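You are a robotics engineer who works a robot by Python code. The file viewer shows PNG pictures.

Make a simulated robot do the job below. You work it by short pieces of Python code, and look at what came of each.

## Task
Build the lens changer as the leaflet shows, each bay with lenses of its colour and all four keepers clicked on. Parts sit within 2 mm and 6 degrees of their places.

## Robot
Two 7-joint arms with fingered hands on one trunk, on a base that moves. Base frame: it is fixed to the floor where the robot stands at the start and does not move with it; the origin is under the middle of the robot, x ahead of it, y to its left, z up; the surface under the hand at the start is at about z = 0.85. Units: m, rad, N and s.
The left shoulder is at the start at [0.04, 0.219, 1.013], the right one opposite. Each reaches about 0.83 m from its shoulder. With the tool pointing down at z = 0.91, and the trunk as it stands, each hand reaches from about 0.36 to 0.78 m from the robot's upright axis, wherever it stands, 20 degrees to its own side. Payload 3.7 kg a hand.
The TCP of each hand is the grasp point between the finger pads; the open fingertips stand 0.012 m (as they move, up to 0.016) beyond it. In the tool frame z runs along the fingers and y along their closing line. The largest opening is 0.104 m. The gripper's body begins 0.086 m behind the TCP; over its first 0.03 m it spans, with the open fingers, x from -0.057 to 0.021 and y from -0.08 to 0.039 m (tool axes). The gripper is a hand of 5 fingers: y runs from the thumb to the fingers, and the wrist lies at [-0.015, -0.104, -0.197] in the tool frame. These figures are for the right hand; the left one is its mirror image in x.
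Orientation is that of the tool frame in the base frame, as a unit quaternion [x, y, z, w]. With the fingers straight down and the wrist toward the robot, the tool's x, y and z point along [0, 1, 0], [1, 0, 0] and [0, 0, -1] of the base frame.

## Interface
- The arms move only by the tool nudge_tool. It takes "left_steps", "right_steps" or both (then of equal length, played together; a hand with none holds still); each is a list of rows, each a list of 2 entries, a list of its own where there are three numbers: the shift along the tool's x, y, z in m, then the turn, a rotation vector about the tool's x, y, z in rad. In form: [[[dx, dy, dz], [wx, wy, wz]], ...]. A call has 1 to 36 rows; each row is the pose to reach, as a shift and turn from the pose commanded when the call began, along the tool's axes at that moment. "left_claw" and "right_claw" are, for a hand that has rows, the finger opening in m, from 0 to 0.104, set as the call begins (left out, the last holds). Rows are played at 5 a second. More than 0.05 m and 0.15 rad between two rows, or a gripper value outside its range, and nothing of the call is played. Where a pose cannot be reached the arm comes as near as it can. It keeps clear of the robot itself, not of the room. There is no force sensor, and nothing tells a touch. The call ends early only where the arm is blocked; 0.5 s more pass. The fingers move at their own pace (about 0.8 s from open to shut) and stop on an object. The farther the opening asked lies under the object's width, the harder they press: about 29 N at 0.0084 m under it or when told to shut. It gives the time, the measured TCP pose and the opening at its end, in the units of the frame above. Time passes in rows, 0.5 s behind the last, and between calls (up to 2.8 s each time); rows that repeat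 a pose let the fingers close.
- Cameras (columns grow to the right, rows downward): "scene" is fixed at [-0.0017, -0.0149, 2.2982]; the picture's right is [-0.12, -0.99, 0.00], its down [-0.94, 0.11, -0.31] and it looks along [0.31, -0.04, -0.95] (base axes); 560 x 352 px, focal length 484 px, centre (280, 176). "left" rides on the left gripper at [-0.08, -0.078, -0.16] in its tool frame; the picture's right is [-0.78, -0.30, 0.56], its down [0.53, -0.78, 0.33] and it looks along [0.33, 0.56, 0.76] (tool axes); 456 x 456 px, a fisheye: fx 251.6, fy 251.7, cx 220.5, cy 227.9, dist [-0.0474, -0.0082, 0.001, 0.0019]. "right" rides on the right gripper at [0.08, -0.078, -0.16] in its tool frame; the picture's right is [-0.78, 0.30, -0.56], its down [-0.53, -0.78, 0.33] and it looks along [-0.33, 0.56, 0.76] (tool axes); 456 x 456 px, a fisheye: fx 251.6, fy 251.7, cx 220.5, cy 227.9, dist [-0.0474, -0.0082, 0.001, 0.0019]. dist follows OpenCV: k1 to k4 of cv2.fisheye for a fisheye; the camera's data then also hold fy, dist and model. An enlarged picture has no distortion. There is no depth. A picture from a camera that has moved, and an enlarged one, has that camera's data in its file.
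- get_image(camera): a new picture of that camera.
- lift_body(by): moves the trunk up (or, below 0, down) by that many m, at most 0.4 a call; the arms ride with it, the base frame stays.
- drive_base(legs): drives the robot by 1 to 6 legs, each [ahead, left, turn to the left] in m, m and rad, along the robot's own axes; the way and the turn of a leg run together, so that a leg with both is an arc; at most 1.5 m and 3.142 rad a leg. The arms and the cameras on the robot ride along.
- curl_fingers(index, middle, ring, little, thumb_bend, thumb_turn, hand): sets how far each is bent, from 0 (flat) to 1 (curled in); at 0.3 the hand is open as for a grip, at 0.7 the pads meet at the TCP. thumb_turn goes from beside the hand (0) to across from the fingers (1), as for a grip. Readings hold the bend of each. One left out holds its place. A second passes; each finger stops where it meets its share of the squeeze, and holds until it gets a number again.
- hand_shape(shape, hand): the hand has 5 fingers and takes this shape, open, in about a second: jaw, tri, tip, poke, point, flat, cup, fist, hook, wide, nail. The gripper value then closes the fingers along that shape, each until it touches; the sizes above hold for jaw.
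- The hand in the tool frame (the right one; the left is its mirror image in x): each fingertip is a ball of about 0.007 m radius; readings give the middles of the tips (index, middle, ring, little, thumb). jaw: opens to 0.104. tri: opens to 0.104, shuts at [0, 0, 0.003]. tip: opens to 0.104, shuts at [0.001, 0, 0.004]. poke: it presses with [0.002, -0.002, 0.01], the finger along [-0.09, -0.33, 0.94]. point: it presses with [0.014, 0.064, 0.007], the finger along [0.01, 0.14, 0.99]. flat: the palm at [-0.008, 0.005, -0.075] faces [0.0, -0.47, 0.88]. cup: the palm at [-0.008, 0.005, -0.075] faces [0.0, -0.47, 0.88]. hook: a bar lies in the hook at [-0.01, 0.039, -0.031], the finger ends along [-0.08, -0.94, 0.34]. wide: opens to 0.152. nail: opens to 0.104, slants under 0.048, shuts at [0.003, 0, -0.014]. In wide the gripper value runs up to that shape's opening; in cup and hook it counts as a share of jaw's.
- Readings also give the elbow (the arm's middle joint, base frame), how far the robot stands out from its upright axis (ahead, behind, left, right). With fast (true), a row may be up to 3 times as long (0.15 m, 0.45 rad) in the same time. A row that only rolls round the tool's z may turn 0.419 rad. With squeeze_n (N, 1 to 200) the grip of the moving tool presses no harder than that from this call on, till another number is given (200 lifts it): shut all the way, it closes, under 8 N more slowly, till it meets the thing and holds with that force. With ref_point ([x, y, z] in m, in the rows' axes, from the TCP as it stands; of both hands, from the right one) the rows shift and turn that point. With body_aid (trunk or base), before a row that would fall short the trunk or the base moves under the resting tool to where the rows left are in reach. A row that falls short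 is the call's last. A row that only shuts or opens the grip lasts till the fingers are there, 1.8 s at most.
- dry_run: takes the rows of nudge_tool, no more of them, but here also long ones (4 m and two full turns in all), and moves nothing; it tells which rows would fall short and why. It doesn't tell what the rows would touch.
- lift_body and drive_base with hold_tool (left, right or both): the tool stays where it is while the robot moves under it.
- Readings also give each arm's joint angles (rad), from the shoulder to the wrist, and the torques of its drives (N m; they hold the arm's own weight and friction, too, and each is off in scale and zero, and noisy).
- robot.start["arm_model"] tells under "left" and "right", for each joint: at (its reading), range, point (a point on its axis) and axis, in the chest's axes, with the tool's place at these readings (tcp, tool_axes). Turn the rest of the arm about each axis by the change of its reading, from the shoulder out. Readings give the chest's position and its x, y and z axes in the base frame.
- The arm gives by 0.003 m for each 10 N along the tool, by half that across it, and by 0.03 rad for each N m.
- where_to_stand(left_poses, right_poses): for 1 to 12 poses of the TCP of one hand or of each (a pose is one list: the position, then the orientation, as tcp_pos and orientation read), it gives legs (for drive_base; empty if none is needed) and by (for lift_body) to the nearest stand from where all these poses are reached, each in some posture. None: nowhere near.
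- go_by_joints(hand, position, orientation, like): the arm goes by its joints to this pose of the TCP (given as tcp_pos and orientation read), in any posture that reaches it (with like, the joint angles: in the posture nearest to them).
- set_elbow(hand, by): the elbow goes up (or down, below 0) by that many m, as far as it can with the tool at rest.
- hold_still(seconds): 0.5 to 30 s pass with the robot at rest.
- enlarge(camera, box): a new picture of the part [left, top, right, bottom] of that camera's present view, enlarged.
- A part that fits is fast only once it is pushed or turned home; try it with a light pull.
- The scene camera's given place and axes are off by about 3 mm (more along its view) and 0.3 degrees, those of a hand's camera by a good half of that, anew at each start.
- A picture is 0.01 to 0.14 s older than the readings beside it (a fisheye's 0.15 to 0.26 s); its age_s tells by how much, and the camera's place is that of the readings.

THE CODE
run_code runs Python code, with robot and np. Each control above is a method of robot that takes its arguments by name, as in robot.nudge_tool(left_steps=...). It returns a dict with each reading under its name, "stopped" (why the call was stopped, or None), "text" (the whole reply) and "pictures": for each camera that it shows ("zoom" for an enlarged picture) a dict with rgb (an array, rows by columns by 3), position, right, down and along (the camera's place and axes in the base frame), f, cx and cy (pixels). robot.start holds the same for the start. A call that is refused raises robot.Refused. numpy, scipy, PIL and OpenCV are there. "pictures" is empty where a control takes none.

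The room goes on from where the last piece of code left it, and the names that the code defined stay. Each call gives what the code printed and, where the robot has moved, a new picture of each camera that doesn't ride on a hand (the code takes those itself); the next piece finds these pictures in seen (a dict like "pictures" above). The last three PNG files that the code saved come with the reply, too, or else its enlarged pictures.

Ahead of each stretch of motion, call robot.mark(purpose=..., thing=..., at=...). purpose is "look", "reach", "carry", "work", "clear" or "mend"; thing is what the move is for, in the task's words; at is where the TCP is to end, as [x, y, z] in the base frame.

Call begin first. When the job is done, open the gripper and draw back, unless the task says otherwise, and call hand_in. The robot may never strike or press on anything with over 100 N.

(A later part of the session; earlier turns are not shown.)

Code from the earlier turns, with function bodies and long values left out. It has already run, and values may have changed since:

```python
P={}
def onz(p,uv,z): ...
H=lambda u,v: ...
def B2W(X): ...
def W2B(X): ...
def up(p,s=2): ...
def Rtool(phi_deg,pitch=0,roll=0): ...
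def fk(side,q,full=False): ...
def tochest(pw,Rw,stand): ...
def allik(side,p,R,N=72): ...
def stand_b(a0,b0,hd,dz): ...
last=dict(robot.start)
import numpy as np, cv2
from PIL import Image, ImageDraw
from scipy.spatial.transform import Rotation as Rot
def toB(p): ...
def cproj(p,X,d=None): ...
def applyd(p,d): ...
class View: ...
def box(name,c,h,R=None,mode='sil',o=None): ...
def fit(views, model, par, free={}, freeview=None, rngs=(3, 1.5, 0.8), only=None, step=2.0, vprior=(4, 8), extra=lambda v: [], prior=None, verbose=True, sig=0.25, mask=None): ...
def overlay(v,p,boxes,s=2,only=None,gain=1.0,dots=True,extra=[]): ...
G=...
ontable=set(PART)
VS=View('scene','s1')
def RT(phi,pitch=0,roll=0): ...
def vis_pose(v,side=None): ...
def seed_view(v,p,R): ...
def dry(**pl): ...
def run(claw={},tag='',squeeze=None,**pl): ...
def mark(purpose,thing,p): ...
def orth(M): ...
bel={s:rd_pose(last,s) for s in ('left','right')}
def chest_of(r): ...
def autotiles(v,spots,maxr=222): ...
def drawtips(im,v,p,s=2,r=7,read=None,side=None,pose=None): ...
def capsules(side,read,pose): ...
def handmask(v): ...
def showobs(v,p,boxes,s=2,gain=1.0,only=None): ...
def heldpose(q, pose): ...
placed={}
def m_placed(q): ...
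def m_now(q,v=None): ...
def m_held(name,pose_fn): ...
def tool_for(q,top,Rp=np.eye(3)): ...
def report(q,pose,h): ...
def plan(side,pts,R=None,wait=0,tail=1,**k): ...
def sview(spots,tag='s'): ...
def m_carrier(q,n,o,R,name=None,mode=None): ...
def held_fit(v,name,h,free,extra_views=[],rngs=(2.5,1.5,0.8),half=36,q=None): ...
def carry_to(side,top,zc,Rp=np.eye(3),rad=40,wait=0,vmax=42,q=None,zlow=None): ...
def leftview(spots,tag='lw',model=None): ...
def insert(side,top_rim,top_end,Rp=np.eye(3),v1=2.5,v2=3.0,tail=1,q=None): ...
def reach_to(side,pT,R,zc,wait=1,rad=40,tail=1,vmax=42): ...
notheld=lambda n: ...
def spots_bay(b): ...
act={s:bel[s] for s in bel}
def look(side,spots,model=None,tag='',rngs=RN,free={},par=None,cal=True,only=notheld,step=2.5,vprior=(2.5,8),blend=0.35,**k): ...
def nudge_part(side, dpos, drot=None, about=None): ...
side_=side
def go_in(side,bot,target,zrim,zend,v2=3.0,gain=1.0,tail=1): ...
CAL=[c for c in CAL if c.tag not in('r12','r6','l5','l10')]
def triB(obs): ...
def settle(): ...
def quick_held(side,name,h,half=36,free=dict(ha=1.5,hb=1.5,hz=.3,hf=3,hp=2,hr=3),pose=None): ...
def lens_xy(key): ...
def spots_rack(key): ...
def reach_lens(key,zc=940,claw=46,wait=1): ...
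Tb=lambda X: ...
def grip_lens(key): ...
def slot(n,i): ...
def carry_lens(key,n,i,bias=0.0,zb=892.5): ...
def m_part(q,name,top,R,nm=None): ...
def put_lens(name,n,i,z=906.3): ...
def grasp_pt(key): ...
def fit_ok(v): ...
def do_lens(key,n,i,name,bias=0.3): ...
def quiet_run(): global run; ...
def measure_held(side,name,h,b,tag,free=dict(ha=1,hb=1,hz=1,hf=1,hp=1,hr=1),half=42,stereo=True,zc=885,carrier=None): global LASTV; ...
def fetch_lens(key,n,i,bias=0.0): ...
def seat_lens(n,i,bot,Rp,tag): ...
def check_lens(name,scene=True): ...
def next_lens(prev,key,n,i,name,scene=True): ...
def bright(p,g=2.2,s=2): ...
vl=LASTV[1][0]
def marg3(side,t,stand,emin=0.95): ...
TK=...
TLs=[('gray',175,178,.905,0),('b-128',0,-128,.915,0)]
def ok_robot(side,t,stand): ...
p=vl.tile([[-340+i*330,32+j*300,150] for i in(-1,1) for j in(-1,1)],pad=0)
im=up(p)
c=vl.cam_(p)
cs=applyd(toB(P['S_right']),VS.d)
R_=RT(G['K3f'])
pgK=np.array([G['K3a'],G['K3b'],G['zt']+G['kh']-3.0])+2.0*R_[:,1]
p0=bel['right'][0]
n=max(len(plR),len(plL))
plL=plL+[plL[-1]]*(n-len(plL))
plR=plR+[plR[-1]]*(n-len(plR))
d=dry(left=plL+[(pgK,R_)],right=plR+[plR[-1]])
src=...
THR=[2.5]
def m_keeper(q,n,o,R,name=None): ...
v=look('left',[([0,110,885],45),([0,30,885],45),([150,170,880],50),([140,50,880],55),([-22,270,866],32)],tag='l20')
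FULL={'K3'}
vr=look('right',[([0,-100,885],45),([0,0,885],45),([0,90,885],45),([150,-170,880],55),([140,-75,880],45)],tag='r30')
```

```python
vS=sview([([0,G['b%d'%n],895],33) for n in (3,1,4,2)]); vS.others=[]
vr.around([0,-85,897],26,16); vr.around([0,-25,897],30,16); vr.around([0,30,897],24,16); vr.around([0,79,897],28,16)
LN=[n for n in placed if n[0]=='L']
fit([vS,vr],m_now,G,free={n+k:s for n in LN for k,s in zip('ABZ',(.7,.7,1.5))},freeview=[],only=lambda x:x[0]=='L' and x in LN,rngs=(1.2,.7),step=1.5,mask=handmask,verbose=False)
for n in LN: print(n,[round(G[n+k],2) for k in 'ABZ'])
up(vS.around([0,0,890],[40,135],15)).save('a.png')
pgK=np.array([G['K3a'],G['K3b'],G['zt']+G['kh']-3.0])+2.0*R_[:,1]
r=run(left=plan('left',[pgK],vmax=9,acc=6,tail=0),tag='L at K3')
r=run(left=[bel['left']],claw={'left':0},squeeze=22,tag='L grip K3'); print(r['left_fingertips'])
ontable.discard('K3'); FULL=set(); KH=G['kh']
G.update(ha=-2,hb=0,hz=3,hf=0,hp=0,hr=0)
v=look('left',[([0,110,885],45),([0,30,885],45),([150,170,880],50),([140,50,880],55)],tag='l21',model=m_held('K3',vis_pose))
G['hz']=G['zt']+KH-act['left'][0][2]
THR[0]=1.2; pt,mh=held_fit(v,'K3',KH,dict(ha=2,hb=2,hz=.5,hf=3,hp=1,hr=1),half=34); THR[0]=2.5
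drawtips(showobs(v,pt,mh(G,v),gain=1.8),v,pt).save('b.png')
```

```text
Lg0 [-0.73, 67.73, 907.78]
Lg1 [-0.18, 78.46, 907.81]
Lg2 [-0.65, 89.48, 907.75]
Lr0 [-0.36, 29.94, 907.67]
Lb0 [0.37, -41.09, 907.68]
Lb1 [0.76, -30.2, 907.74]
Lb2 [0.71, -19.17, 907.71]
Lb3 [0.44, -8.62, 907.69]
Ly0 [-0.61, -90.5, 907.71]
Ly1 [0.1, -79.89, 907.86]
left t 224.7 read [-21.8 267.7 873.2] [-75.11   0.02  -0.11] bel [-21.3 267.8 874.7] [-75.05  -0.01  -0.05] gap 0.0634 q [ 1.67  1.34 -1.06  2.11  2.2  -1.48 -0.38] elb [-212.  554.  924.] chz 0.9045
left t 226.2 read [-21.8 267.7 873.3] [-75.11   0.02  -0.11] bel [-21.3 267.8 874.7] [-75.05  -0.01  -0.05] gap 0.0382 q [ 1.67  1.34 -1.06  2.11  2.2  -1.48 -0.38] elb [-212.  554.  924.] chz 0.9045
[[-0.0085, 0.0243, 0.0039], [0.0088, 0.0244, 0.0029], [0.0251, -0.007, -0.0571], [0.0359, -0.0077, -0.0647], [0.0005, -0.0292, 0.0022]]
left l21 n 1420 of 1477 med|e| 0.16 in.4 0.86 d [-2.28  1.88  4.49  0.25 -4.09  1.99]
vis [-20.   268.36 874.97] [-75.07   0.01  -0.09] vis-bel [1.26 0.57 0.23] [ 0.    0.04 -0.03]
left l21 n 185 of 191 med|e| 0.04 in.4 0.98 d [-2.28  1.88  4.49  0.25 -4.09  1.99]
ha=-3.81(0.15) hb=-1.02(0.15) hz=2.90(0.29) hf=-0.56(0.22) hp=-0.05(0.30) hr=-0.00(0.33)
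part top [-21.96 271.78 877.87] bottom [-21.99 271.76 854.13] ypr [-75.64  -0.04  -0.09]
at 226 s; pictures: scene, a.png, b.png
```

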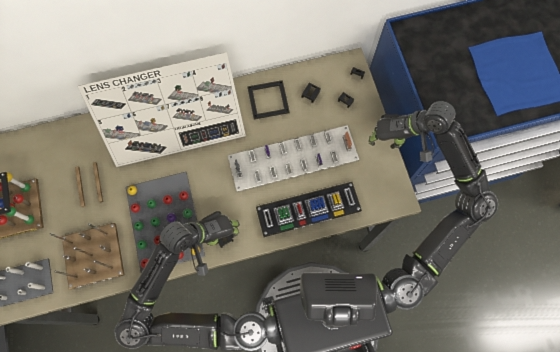

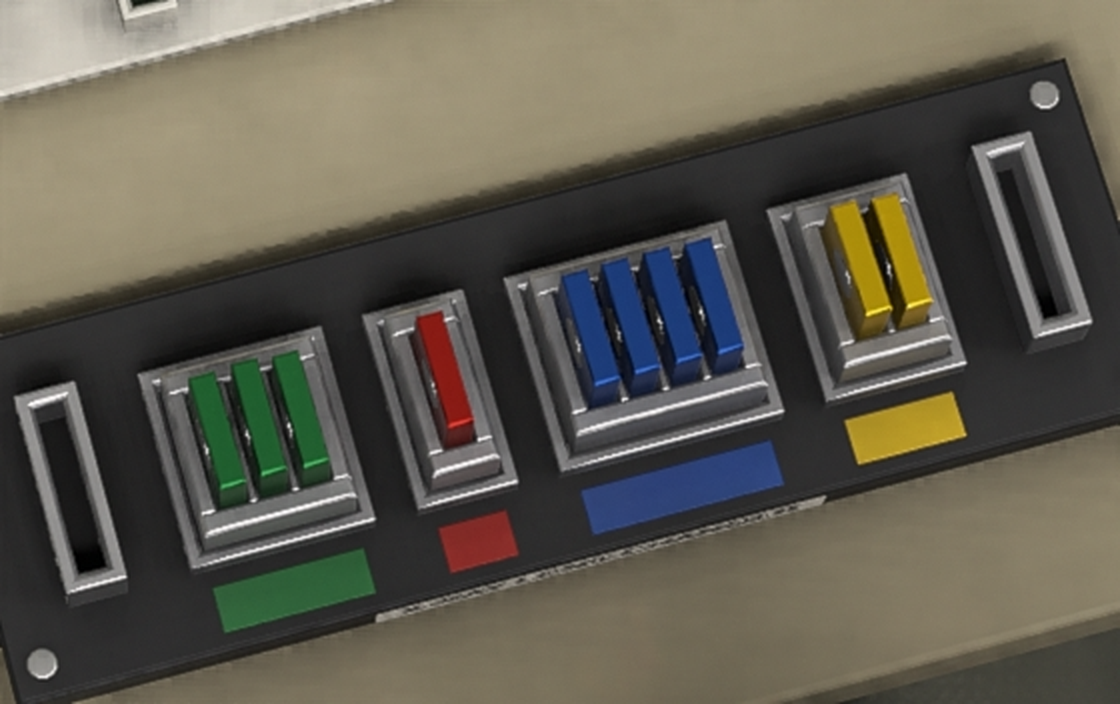

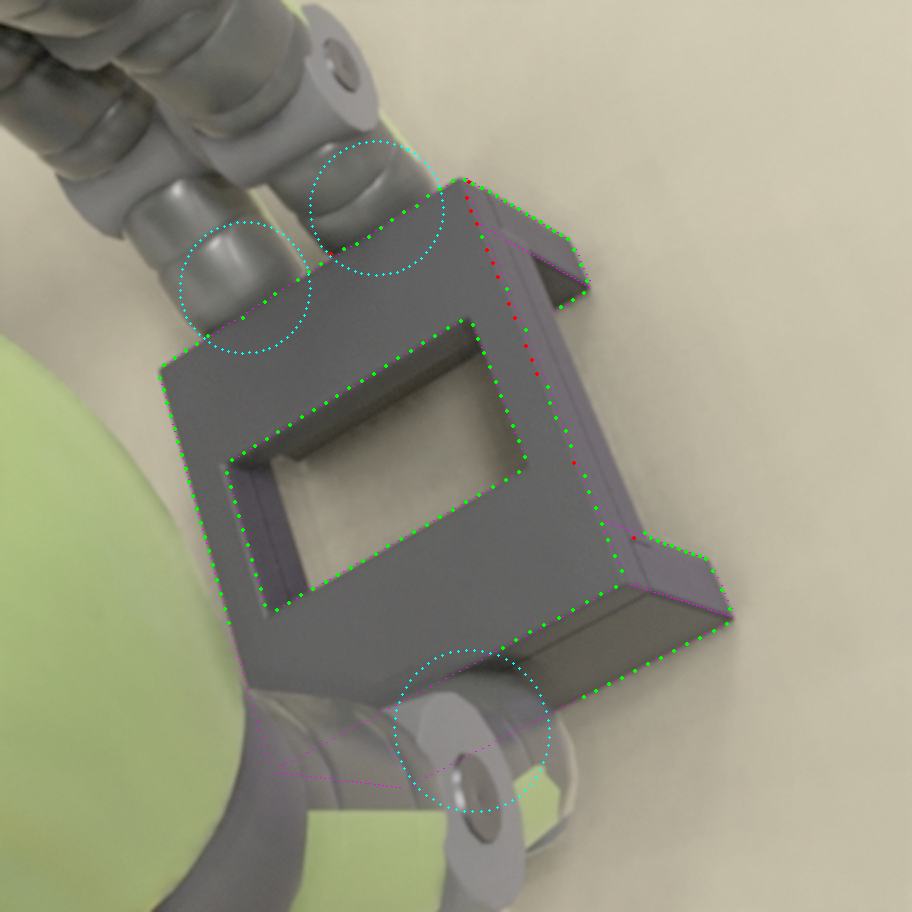

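```python
def otherview(side,spots,model):
    o='left' if side=='right' else 'right'
    v=View(o,'ow'); seed_view(v,*bel[o]); v.others=[side]
    ex=[([0,110,875],45),([140,50,880],50),([140,-100,880],55),([0,-25,885],45)] if o=='left' else [([0,-100,885],45),([0,-10,885],45),([150,-170,880],55),([140,-75,880],45),([170,100,870],55)]
    autotiles(v,spots+ex)
    fit([v],model,G,rngs=(4,2,1.2,.7),mask=handmask,only=notheld,vprior=(2,5),step=3); return v
def spots_for(side,b):
    s=1 if side=='right' else -1
    return [([0,b+45*s,885],45),([0,b-10*s,885],45),([0,np.clip(b+100*s,-135,135),880],45),([150,b+20*s,870],55),([150,np.clip(b+110*s,-170,170),875],55)]
def measure2(side,name,h,b,tag,free=dict(ha=1,hb=1,hz=1,hf=1.5,hp=1.5,hr=1.5),half=36,zc=915,thr=1.2,gain=1.8,s=1):
    global LASTV
    v=look(side,spots_for(side,b),tag=tag,model=m_held(name,vis_pose))
    ev=[otherview(side,[([0,b,zc],half)],m_held(name,lambda v:act[side]))]
    THR[0]=thr; pt,mh=held_fit(v,name,h,free,half=half,extra_views=ev); THR[0]=2.5; LASTV=(v,ev,mh)
    side_(showobs(v,pt,mh(G,v),s,gain=gain),*[showobs(e,e.tiles[0],mh(G,e),s,gain=gain) for e in ev]).save('a.png')
    top,Rp=heldpose(G,act[side]); return v,top,top-Rp@[0,0,h],Rp
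def ktarget(n):
    Ls=[x for x in LN if x[1]=={3:'g',1:'r',4:'b',2:'y'}[n]]; A=[G[x+'A'] for x in Ls]; B=[G[x+'B'] for x in Ls]
    return np.array([0.5*((max(A)+min(A))/2+G['C%dA'%n]),0.5*((max(B)+min(B))/2+G['C%dB'%n])])
kt=ktarget(3); print(kt)
mark('carry','three-slot keeper',[kt[0]+3.8,kt[1]+1,909])
pl=carry_to('left',[kt[0],kt[1],912+KH],965,rad=[45,20])[:-1]
d=dry(left=pl); assert d['text'].startswith('every')
r=run(left=pl,tag='L over K3 bay'); settle()
v,top,bot,Rp=measure2('left','K3',KH,kt[1],'l22',zc=922,s=2)
```

```text
[-0.2785 78.5659]
dry: every row is in reach
left fingertips at the last pose, as now bent (base frame): [[0.36, -0.064, 0.927], [0.357, -0.046, 0.928], [0.323, -0.035, 0.989], [0.32, -0.024, 0.995], [0.305, -0.063, 0.928]]
left t 230.8 read [  2.5  78.7 931.7] [ 0.26 -0.22 -0.26] bel [  3.5  79.6 933.2] [0.56 0.05 0.  ] gap 0.0343 q [ 2.27  0.5  -1.41  2.11  1.7  -1.71  1.62] elb [ -82.  387. 1089.] chz 0.9033
left l22 n 1493 of 1562 med|e| 0.12 in.4 0.96 d [-1.76 -1.64  2.66  3.26 -0.48  2.88]
vis [  4.79  80.07 932.53] [ 0.3  -0.15 -0.11] vis-bel [ 1.27  0.45 -0.71] [-0.11 -0.19 -0.27]
right ow n 1905 of 1941 med|e| 0.12 in.4 0.97 d [ 2.99  2.25 -2.3   1.66 -2.61 -1.14]
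left l22 n 408 of 485 med|e| 0.10 in.4 0.95 d [-1.76 -1.64  2.66  3.26 -0.48  2.88]
right ow n 331 of 331 med|e| 0.15 in.4 0.92 d [ 2.99  2.25 -2.3   1.66 -2.61 -1.14]
ha=-2.57(0.04) hb=-0.89(0.06) hz=2.72(0.06) hf=0.04(0.12) hp=-0.00(0.12) hr=-0.25(0.14)
part top [  2.22  79.18 935.24] bottom [  2.29  79.03 911.5 ] ypr [ 0.34 -0.15 -0.36]
at 231 s; pictures: scene, a.png
```

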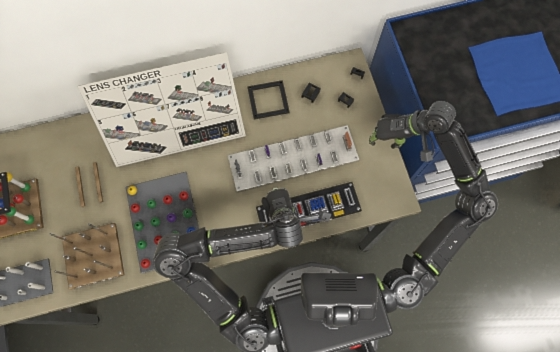

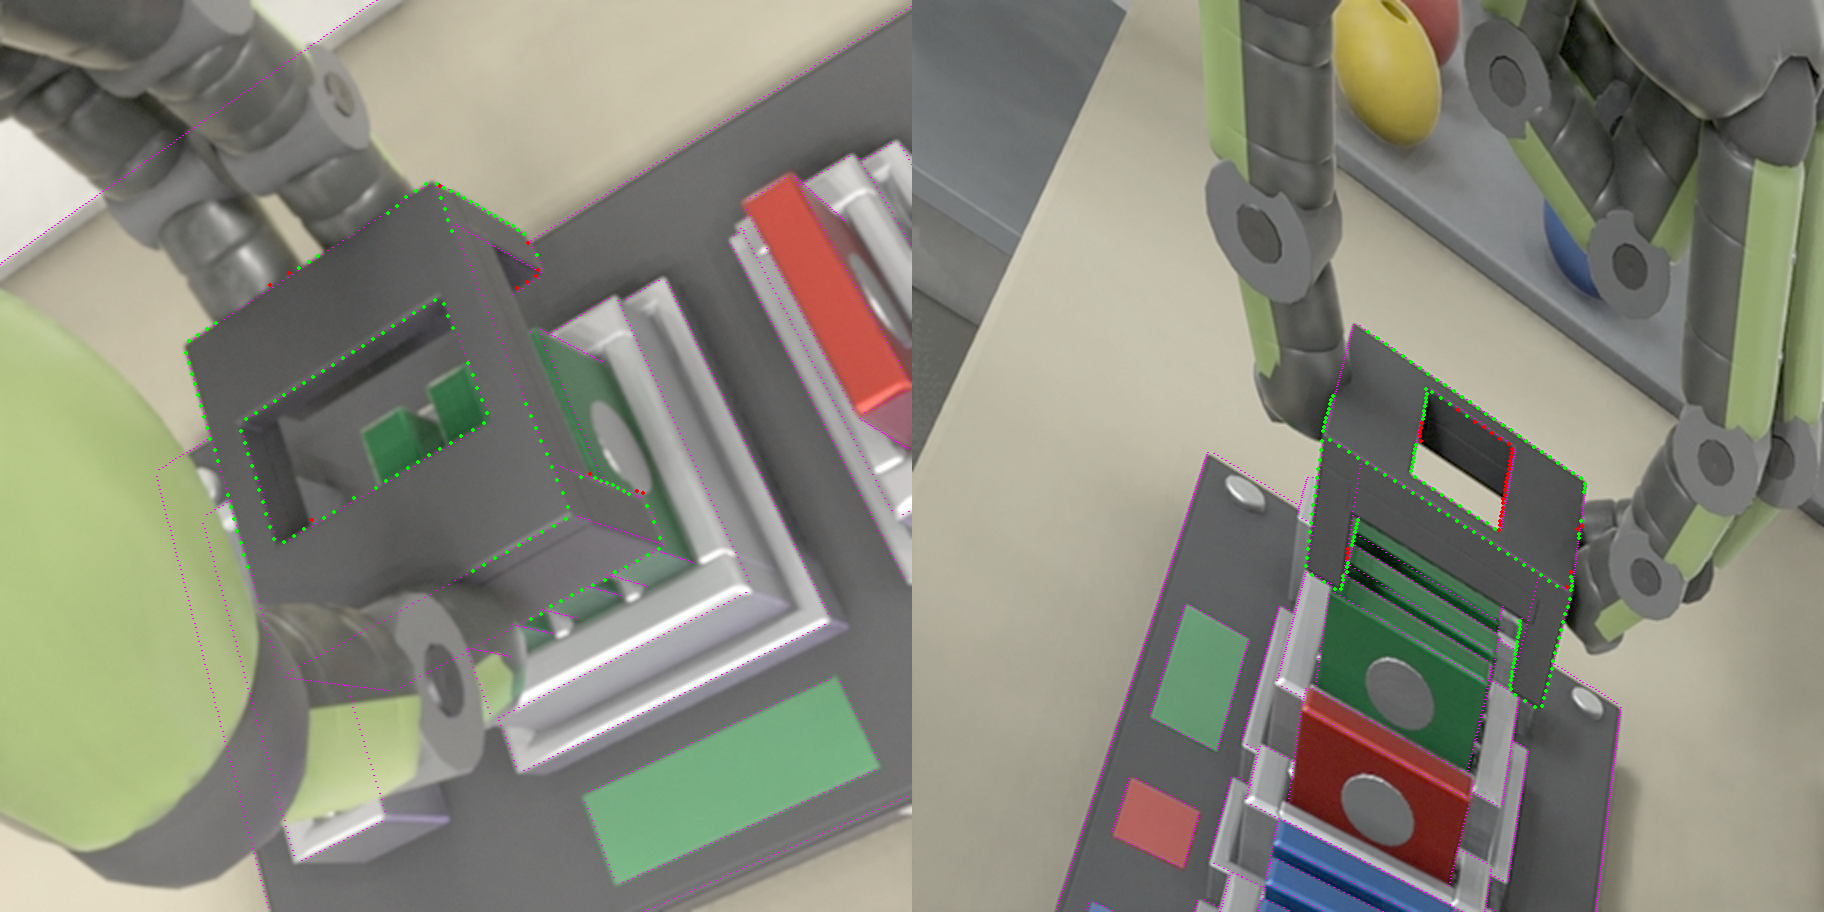

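```python
pT,RTt=nudge_part('left',np.r_[(kt-bot[:2])*0.9,909.3-bot[2]])
run(left=plan('left',[pT],RTt,vmax=3,acc=3,tail=0),tag='L rim K3'); settle()
v,top,bot,Rp=measure2('left','K3',KH,kt[1],'l23',zc=920); print('err',bot[:2]-kt)
tq_free=np.array(last['left_joint torques'])
if np.linalg.norm(bot[:2]-kt)<1.2:
    run(left=go_in('left',bot,kt,908.6,888.6,v2=4.0,tail=0,gain=0.9),tag='L K3 down'); settle()
    print('dtq',np.array(last['left_joint torques'])-tq_free)
    v,top,bot,Rp=measure2('left','K3',KH,kt[1],'l24',zc=900,free=dict(ha=1,hb=1,hz=2,hf=1.5,hp=2,hr=2),s=2); print('err',bot[:2]-kt)
```

```text
left t 232.0 read [  0.4  78.5 927.7] [ 0.26 -0.22 -0.26] bel [  2.5  79.7 930.3] [ 0.47 -0.02 -0.04] gap 0.0343 q [ 2.27  0.5  -1.41  2.12  1.7  -1.71  1.63] elb [ -82.  387. 1089.] chz 0.9033
left l23 n 1493 of 1563 med|e| 0.12 in.4 0.97 d [-1.46 -2.06  4.93  2.45 -1.61  1.43]
vis [  2.51  79.8  930.79] [ 0.29 -0.15 -0.11] vis-bel [0.03 0.15 0.47] [-0.07 -0.13 -0.18]
right ow n 1919 of 1938 med|e| 0.11 in.4 0.98 d [ 3.02  2.3  -2.27  1.61 -2.66 -1.  ]
left l23 n 418 of 488 med|e| 0.12 in.4 0.96 d [-1.46 -2.06  4.93  2.45 -1.61  1.43]
right ow n 333 of 334 med|e| 0.18 in.4 0.92 d [ 3.02  2.3  -2.27  1.61 -2.66 -1.  ]
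ha=-2.60(0.04) hb=-0.93(0.06) hz=2.74(0.06) hf=0.10(0.12) hp=0.09(0.12) hr=-0.28(0.14)
part top [ -0.09  78.86 933.53] bottom [ -0.06  78.7  909.79] ypr [ 0.39 -0.06 -0.39]
err [0.2186 0.1373]
left t 234.2 read [  0.5  79.7 910.4] [ 0.26 -0.31 -0.19] bel [  2.3  79.7 909.6] [ 0.41 -0.07 -0.06] gap 0.0342 q [ 2.24  0.51 -1.43  2.17  1.67 -1.69  1.68] elb [ -78.  387. 1085.] chz 0.9034
dtq [-0.5   0.24 -0.59  0.94  0.57 -0.24 -0.13]
left l24 n 1560 of 1611 med|e| 0.14 in.4 0.94 d [-2.64 -1.74  3.86  1.8  -0.16  2.56]
vis [  1.55  80.61 911.28] [ 0.3  -0.2  -0.19] vis-bel [-0.77  0.93  1.68] [-0.13 -0.13 -0.1 ]
right ow n 1841 of 1862 med|e| 0.11 in.4 0.98 d [ 2.93  2.32 -2.17  1.31 -2.7  -1.22]
left l24 n 437 of 501 med|e| 0.09 in.4 0.92 d [-2.64 -1.74  3.86  1.8  -0.16  2.56]
right ow n 386 of 402 med|e| 0.20 in.4 0.85 d [ 2.93  2.32 -2.17  1.31 -2.7  -1.22]
ha=-2.37(0.04) hb=-0.86(0.06) hz=2.85(0.06) hf=-0.12(0.13) hp=-0.17(0.15) hr=-0.50(0.12)
part top [ -0.83  79.75 914.13] bottom [ -0.67  79.46 890.39] ypr [ 0.19 -0.37 -0.69]
err [-0.3955  0.8986]
at 235 s; pictures: scene, a.png
```

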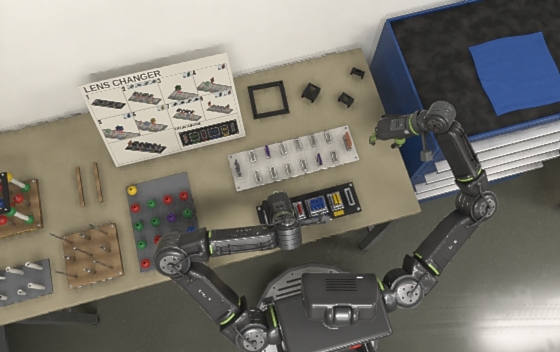

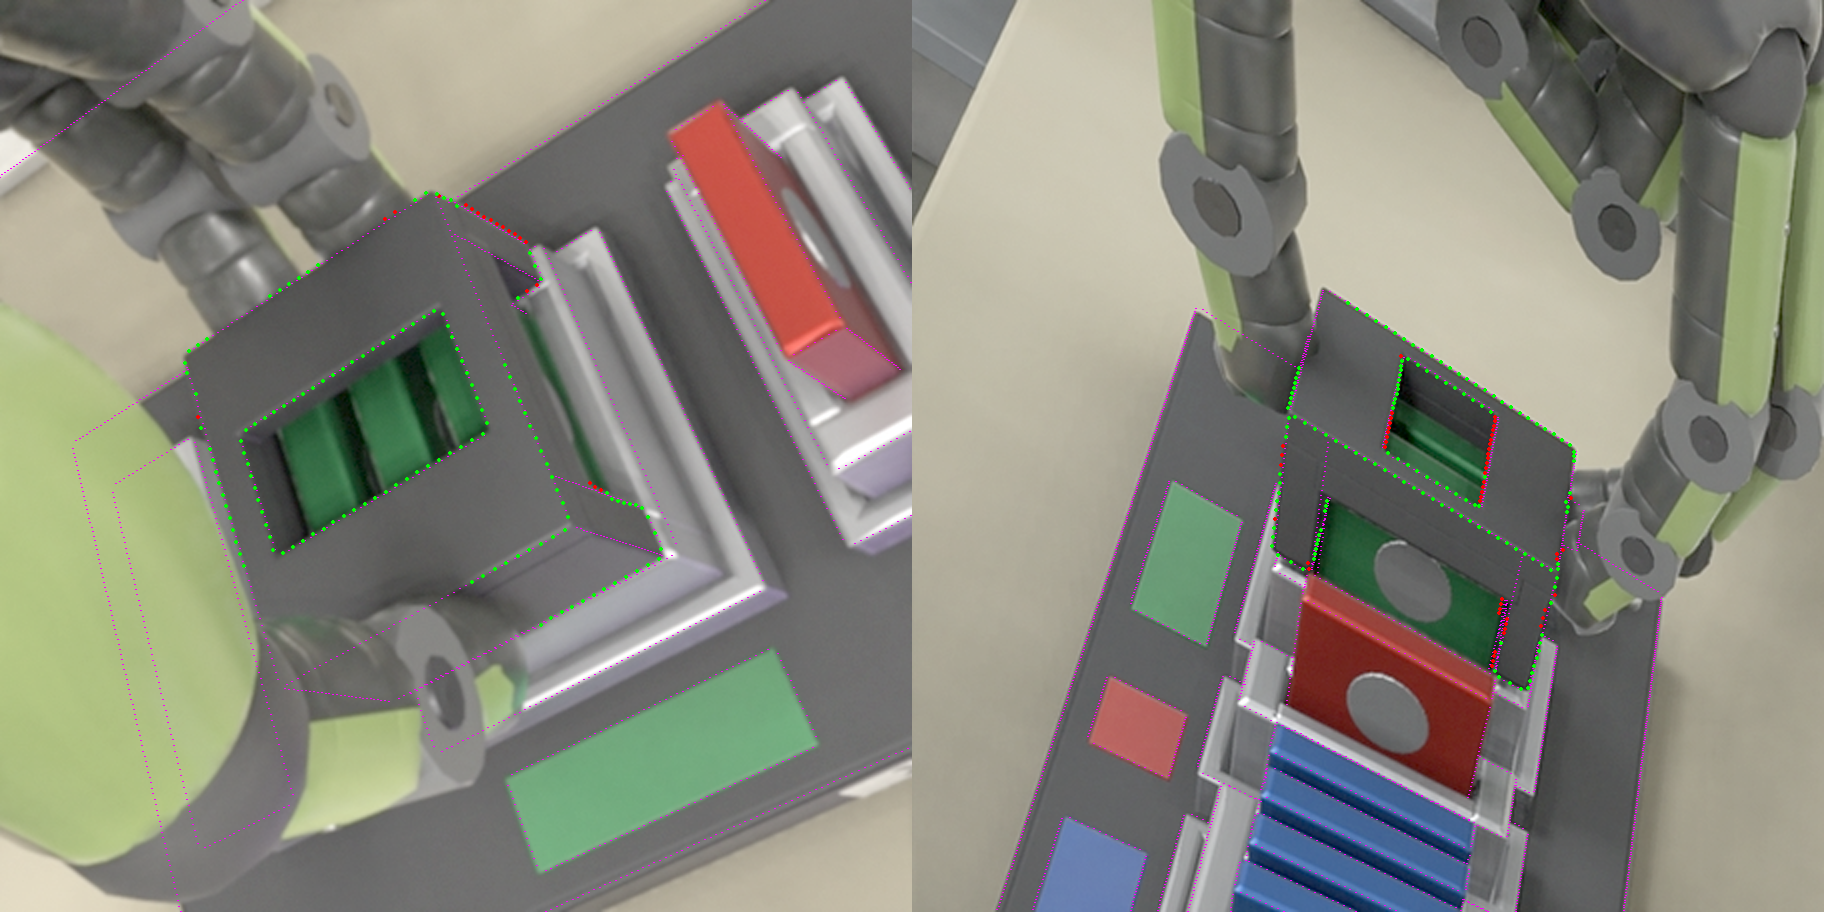

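```python
mark('work','three-slot keeper',bel['left'][0]-[0,0,2.2])
def force(side,tq0):
    q=np.array(last[side+'_joint angles']); pp,RR,pts,axs=fk(side,q,True); J=np.cross(axs,pp-pts); d=np.array(last[side+'_joint torques'])-tq0
    return np.linalg.lstsq(J,d,rcond=None)[0].round(1)
print(force('left',tq_free))
defl=1.68; z_before=act['left'][0][2]
pT,RTt=nudge_part('left',[0.3,-0.7,-6.5])
run(left=plan('left',[pT],RTt,vmax=2,acc=2,tail=0),tag='L K3 press'); settle(); print('F',force('left',tq_free),last['left_fingertips'])
v,top,bot,Rp=measure2('left','K3',KH,kt[1],'l25',zc=900,free=dict(ha=1,hb=1,hz=3,hf=1.5,hp=2,hr=2),s=2); print('err',bot[:2]-kt)
defl+=act['left'][0][2]-pT[2]; print('deflection',defl)
```

```text
[-1.9  2.2 -1.7]
left t 235.6 read [ -0.2  79.  907.8] [ 0.33 -0.46 -0.36] bel [  1.8  79.9 904.8] [ 0.37 -0.11 -0.11] gap 0.0346 q [ 2.23  0.5  -1.43  2.17  1.66 -1.69  1.68] elb [ -74.  386. 1083.] chz 0.9044
F [ -2.   -1.2 -12. ] [[-0.0087, 0.0233, 0.004], [0.0093, 0.0241, 0.0031], [0.0255, -0.0037, -0.0652], [0.0365, -0.0057, -0.071], [-0.0001, -0.028, 0.003]]
left l25 n 1575 of 1637 med|e| 0.15 in.4 0.94 d [-1.15 -1.67  3.28  1.97  0.16  2.95]
vis [  2.07  79.88 909.54] [ 0.46 -0.4  -0.3 ] vis-bel [ 0.23 -0.04  4.76] [-0.19 -0.29  0.08]
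right ow n 1823 of 1843 med|e| 0.11 in.4 0.98 d [ 1.78  3.16 -1.19  1.87 -3.81  1.13]
left l25 n 446 of 503 med|e| 0.09 in.4 0.96 d [-1.15 -1.67  3.28  1.97  0.16  2.95]
right ow n 385 of 388 med|e| 0.20 in.4 0.84 d [ 1.78  3.16 -1.19  1.87 -3.81  1.13]
ha=-2.28(0.04) hb=-0.89(0.06) hz=3.63(0.06) hf=-0.41(0.13) hp=-0.12(0.15) hr=0.37(0.12)
part top [ -0.22  78.99 913.16] bottom [ -0.01  79.02 889.42] ypr [ 0.04 -0.52  0.08]
err [0.2701 0.4548]
deflection 6.439702116220296
at 236 s; pictures: scene, a.png
```

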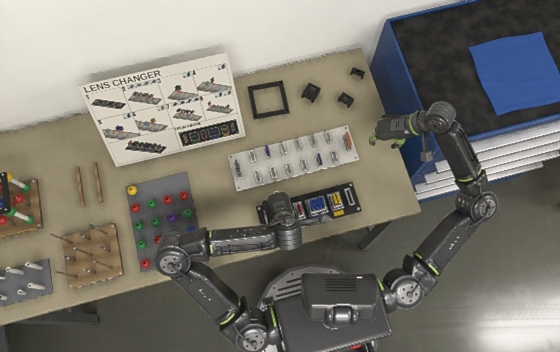

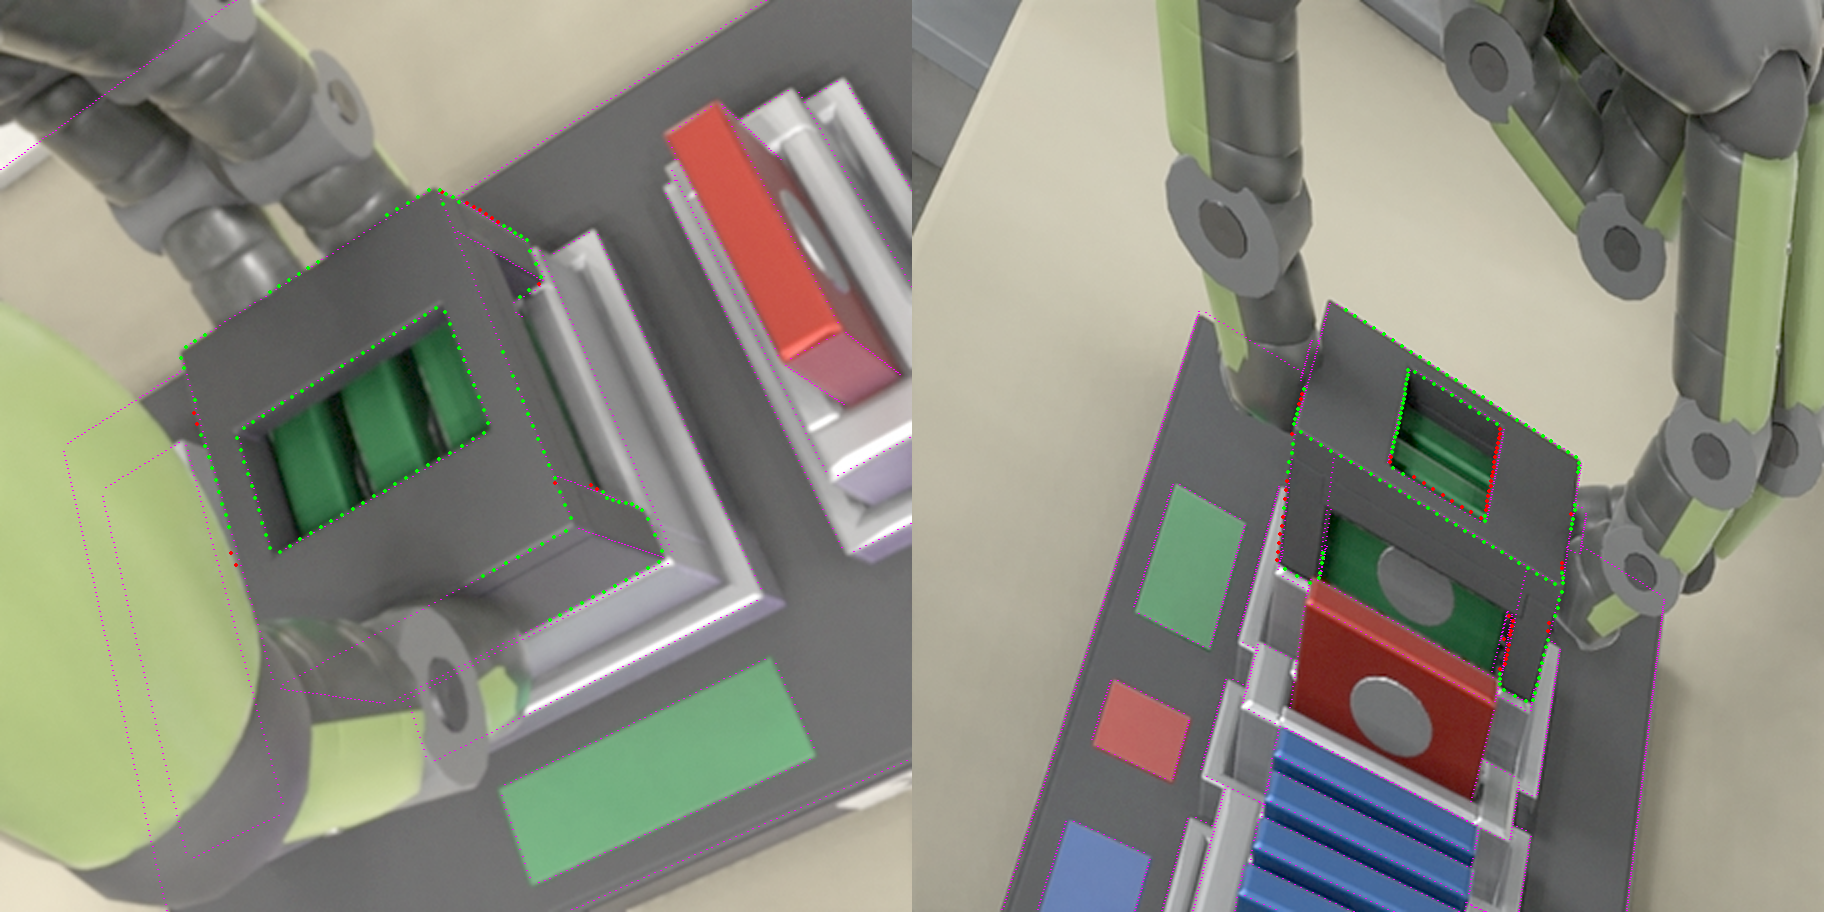

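```python
pT,RTt=nudge_part('left',[0,-0.3,-5.0])
run(left=plan('left',[pT],RTt,vmax=2,acc=2,tail=0),claw={'left':0},squeeze=28,tag='L K3 press2'); settle(); print('F',force('left',tq_free),last['left_fingertips'])
v,top,bot,Rp=measure2('left','K3',KH,kt[1],'l26',zc=900,free=dict(ha=1,hb=1,hz=3,hf=1.5,hp=2,hr=2),s=2); print('err',bot[:2]-kt)
defl+=act['left'][0][2]-pT[2]; print('deflection',defl)
```

```text
left t 236.9 read [  1.2  77.6 906.9] [ 0.26 -0.7  -0.46] bel [  2.1  79.6 904.5] [ 0.4  -0.21 -0.17] gap 0.0346 q [ 2.23  0.51 -1.43  2.18  1.66 -1.68  1.69] elb [ -77.  388. 1084.] chz 0.904
F [ -2.2  -2.  -22.2] [[-0.0087, 0.0233, 0.004], [0.0082, 0.0241, 0.0033], [0.0255, -0.0037, -0.0652], [0.0365, -0.0057, -0.071], [-0.0001, -0.028, 0.003]]
left l26 n 1585 of 1643 med|e| 0.14 in.4 0.94 d [-2.22 -1.87  3.84  1.14 -1.16  2.71]
vis [  2.08  79.9  908.6 ] [ 0.6 -0.6 -0.5] vis-bel [0.01 0.33 4.06] [-0.33 -0.39  0.2 ]
right ow n 1824 of 1843 med|e| 0.11 in.4 0.98 d [ 1.52  3.43 -2.6   1.04 -1.4   0.59]
left l26 n 455 of 512 med|e| 0.09 in.4 0.95 d [-2.22 -1.87  3.84  1.14 -1.16  2.71]
right ow n 395 of 397 med|e| 0.21 in.4 0.84 d [ 1.52  3.43 -2.6   1.04 -1.4   0.59]
ha=-2.28(0.04) hb=-1.01(0.06) hz=4.52(0.06) hf=-0.63(0.13) hp=0.06(0.14) hr=0.57(0.12)
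part top [ -0.24  78.91 913.1 ] bottom [ -0.01  78.94 889.36] ypr [-0.03 -0.55  0.07]
err [0.2715 0.3784]
deflection 10.50169802956264
at 237 s; pictures: scene, a.png
```

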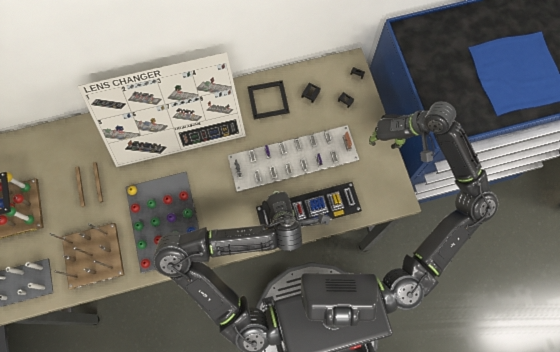

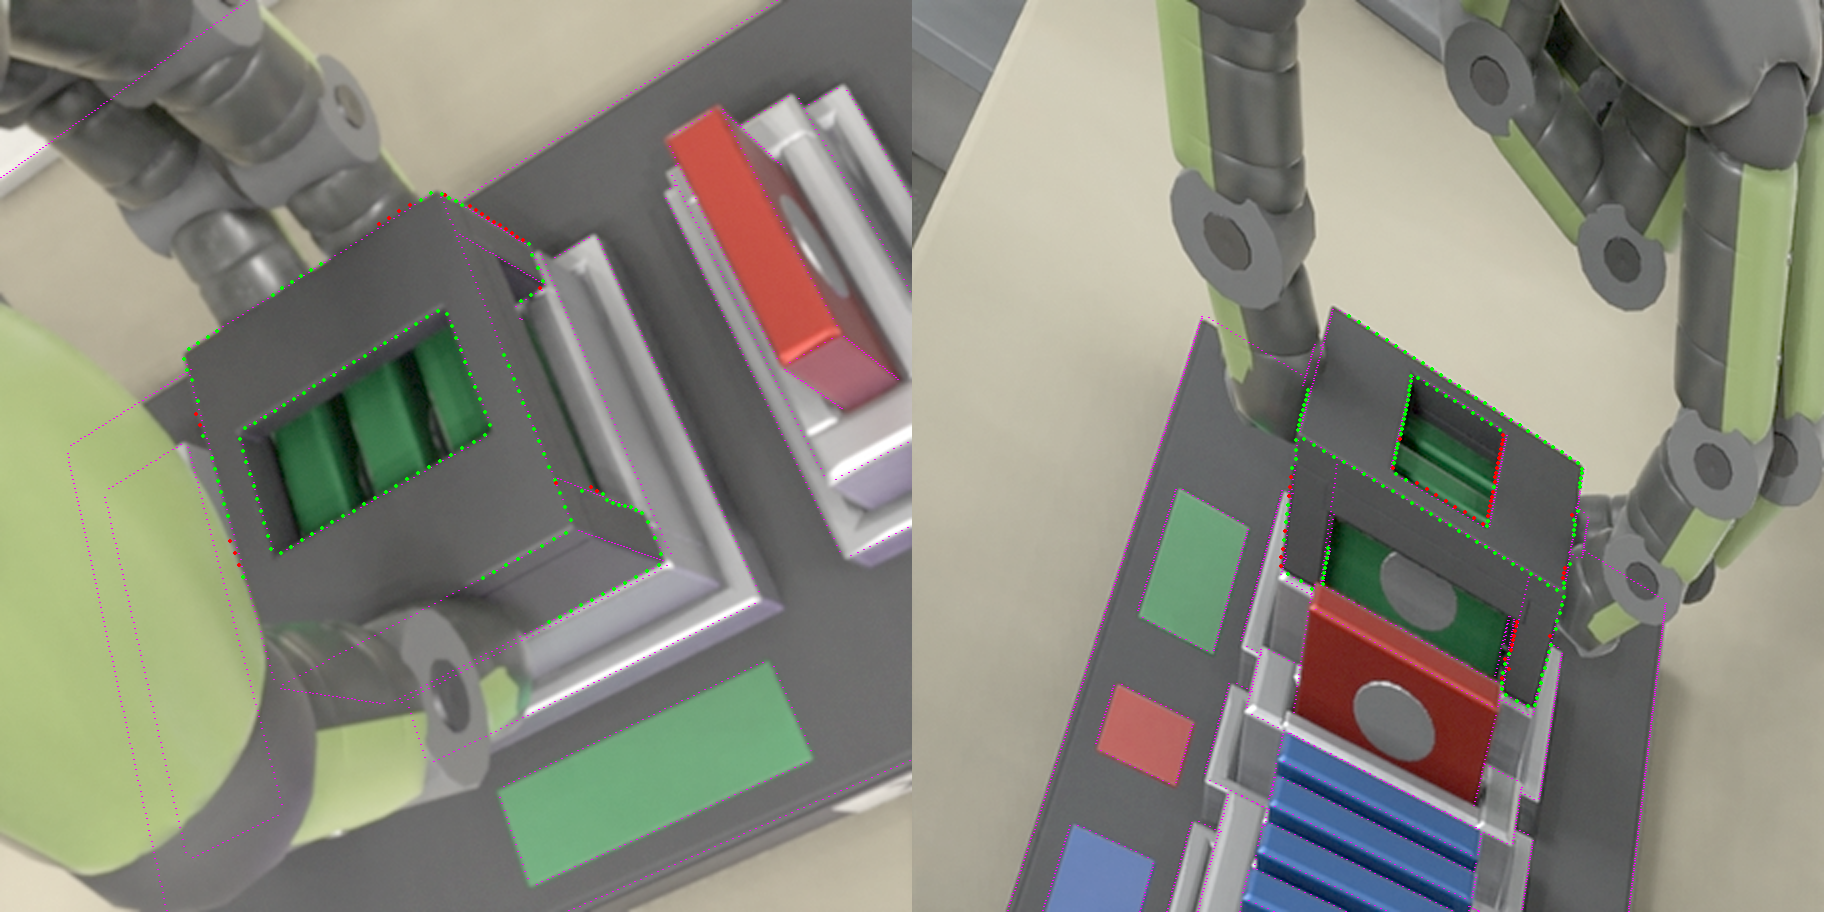

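```python
def joint_pics(side,b,n):
    v,ev,_=LASTV; hb=9+(n-1)*5.5; s=1 if side=='right' else -1
    p1=v.around([-20,b+s*(hb-3),886],13,10); p2=ev[0].around([-14,b+s*(hb-3),888],16,12)
    return side_(bright(p1,1.6,1),bright(p2,1.6,1))
im0=joint_pics('left',kt[1],3)
pT,RTt=nudge_part('left',[0,0,defl+3.5])
run(left=plan('left',[pT],RTt,vmax=4,acc=3,tail=0),tag='L K3 pull'); settle(); print('F',force('left',tq_free),last['left_fingertips'])
bel['left']=(bel['left'][0]-[0,0,defl],bel['left'][1]); pT=bel['left'][0].copy()
G['hz']-=1.2
v,top,bot,Rp=measure2('left','K3',KH,kt[1],'l27',zc=900,free=dict(ha=1,hb=1,hz=3,hf=1.5,hp=2,hr=2),s=1); print('err',bot[:2]-kt,'defl',act['left'][0][2]-pT[2])
im1=joint_pics('left',kt[1],3)
o=Image.new('RGB',(912,912)); o.paste(im0,(0,0)); o.paste(im1,(0,456)); o.save('b.png')
```

```text
left t 238.8 read [  0.1  80.4 910.4] [ 0.58 -0.25  0.06] bel [  2.1  79.9 922.6] [ 0.47 -0.35 -0.29] gap 0.0334 q [ 2.24  0.5  -1.42  2.16  1.67 -1.7   1.68] elb [ -79.  387. 1082.] chz 0.9024
F [-3.1 -0.1  1. ] [[-0.0087, 0.0233, 0.004], [0.0082, 0.0241, 0.0033], [0.0255, -0.0037, -0.0652], [0.0365, -0.0057, -0.071], [-0.0001, -0.028, 0.003]]
left l27 n 1532 of 1579 med|e| 0.13 in.4 0.93 d [-2.29 -0.85  3.7   2.35 -1.58  2.73]
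vis [  1.8   79.56 911.61] [ 0.63 -0.23  0.05] vis-bel [-0.28 -0.34 -0.49] [0.33 0.12 0.16]
right ow n 1817 of 1858 med|e| 0.11 in.4 0.98 d [ 2.9   3.15 -3.03  0.2  -2.73  0.44]
left l27 n 454 of 501 med|e| 0.08 in.4 0.96 d [-2.29 -0.85  3.7   2.35 -1.58  2.73]
right ow n 389 of 390 med|e| 0.19 in.4 0.85 d [ 2.9   3.15 -3.03  0.2  -2.73  0.44]
ha=-2.47(0.04) hb=-1.24(0.06) hz=2.90(0.06) hf=-0.94(0.13) hp=-0.95(0.14) hr=1.04(0.12)
part top [ -0.67  78.29 914.5 ] bottom [ -0.18  78.74 890.77] ypr [-0.32 -1.18  1.09]
err [0.1009 0.1719] defl -0.4931012515967268
at 239 s; pictures: scene, a.png, b.png
```

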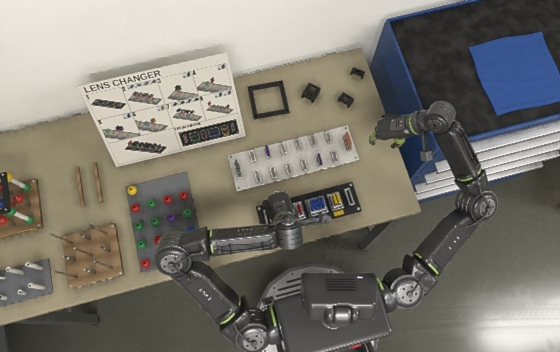

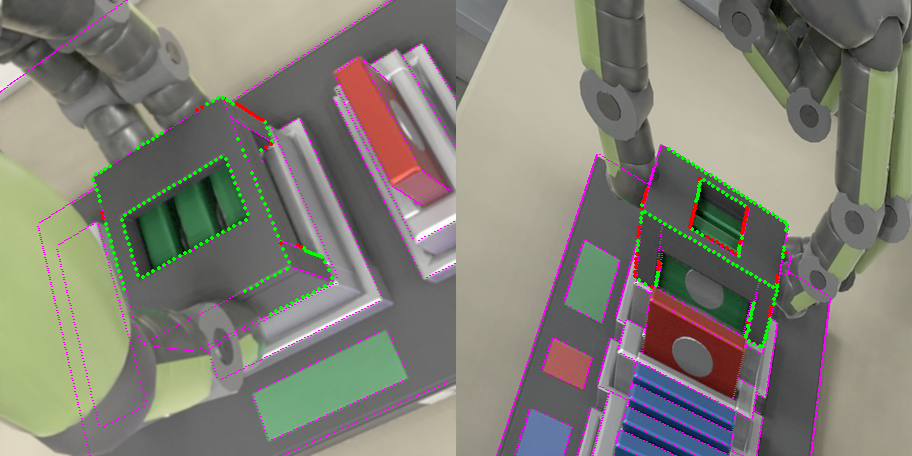

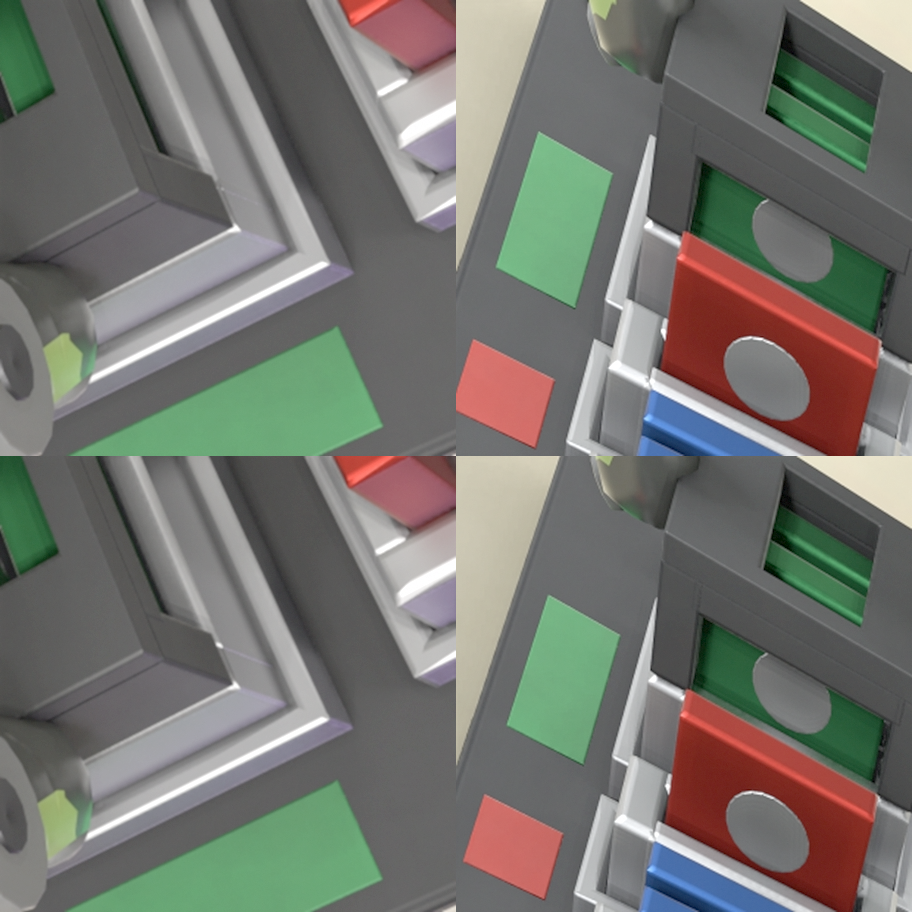

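```python
def rect(c,fn,u0,u1,z0,z1,s=12,gain=1.6):
    W=int((u1-u0)*s);Hh=int((z1-z0)*s); uu,zz=np.meshgrid(u0+(np.arange(W)+.5)/s,z1-(np.arange(Hh)+.5)/s)
    uv=cproj(c,fn(uu.ravel(),zz.ravel())).astype(np.float32)
    im=cv2.remap(c['rgb'],uv[:,0].reshape(Hh,W),uv[:,1].reshape(Hh,W),cv2.INTER_CUBIC); im=Image.fromarray((255*(im/255.)**(1/gain)).astype(np.uint8)); d=ImageDraw.Draw(im)
    for z in np.arange(np.ceil(z0),z1):
        y=(z1-z)*s; d.line([0,y,10 if z%5 else 22,y],fill=(255,255,0))
        if z%5==0: d.text((24,y-5),'%d'%z,fill=(255,255,0))
        if z==888:
            for x in range(0,W,8): d.point([(x,y),(x+1,y)],fill=(255,0,255))
    return im
v26=[c for c in CAL if c.tag=='l26'][0]; v27=LASTV[0]
def end_face(v,tile,b,**k): return rect(v.cam_(tile),lambda u,z:np.c_[u,np.full(len(u),b),z],-27,27,873,917,**k)
def front_face(v,tile,b0,b1,**k): return rect(v.cam_(tile),lambda u,z:np.c_[np.full(len(u),-22.1),-u,z],-b1,-b0,873,917,**k)
o=Image.new('RGB',(1296,1056))
for i,vv in enumerate((v26,v27)):
    o.paste(end_face(vv,vv.tiles[-2],58.6),(648*i,0)); o.paste(front_face(vv,vv.tiles[-2],50,104),(648*i,528))
o.save('a.png')
```

```text
at 239 s; pictures: a.png
```

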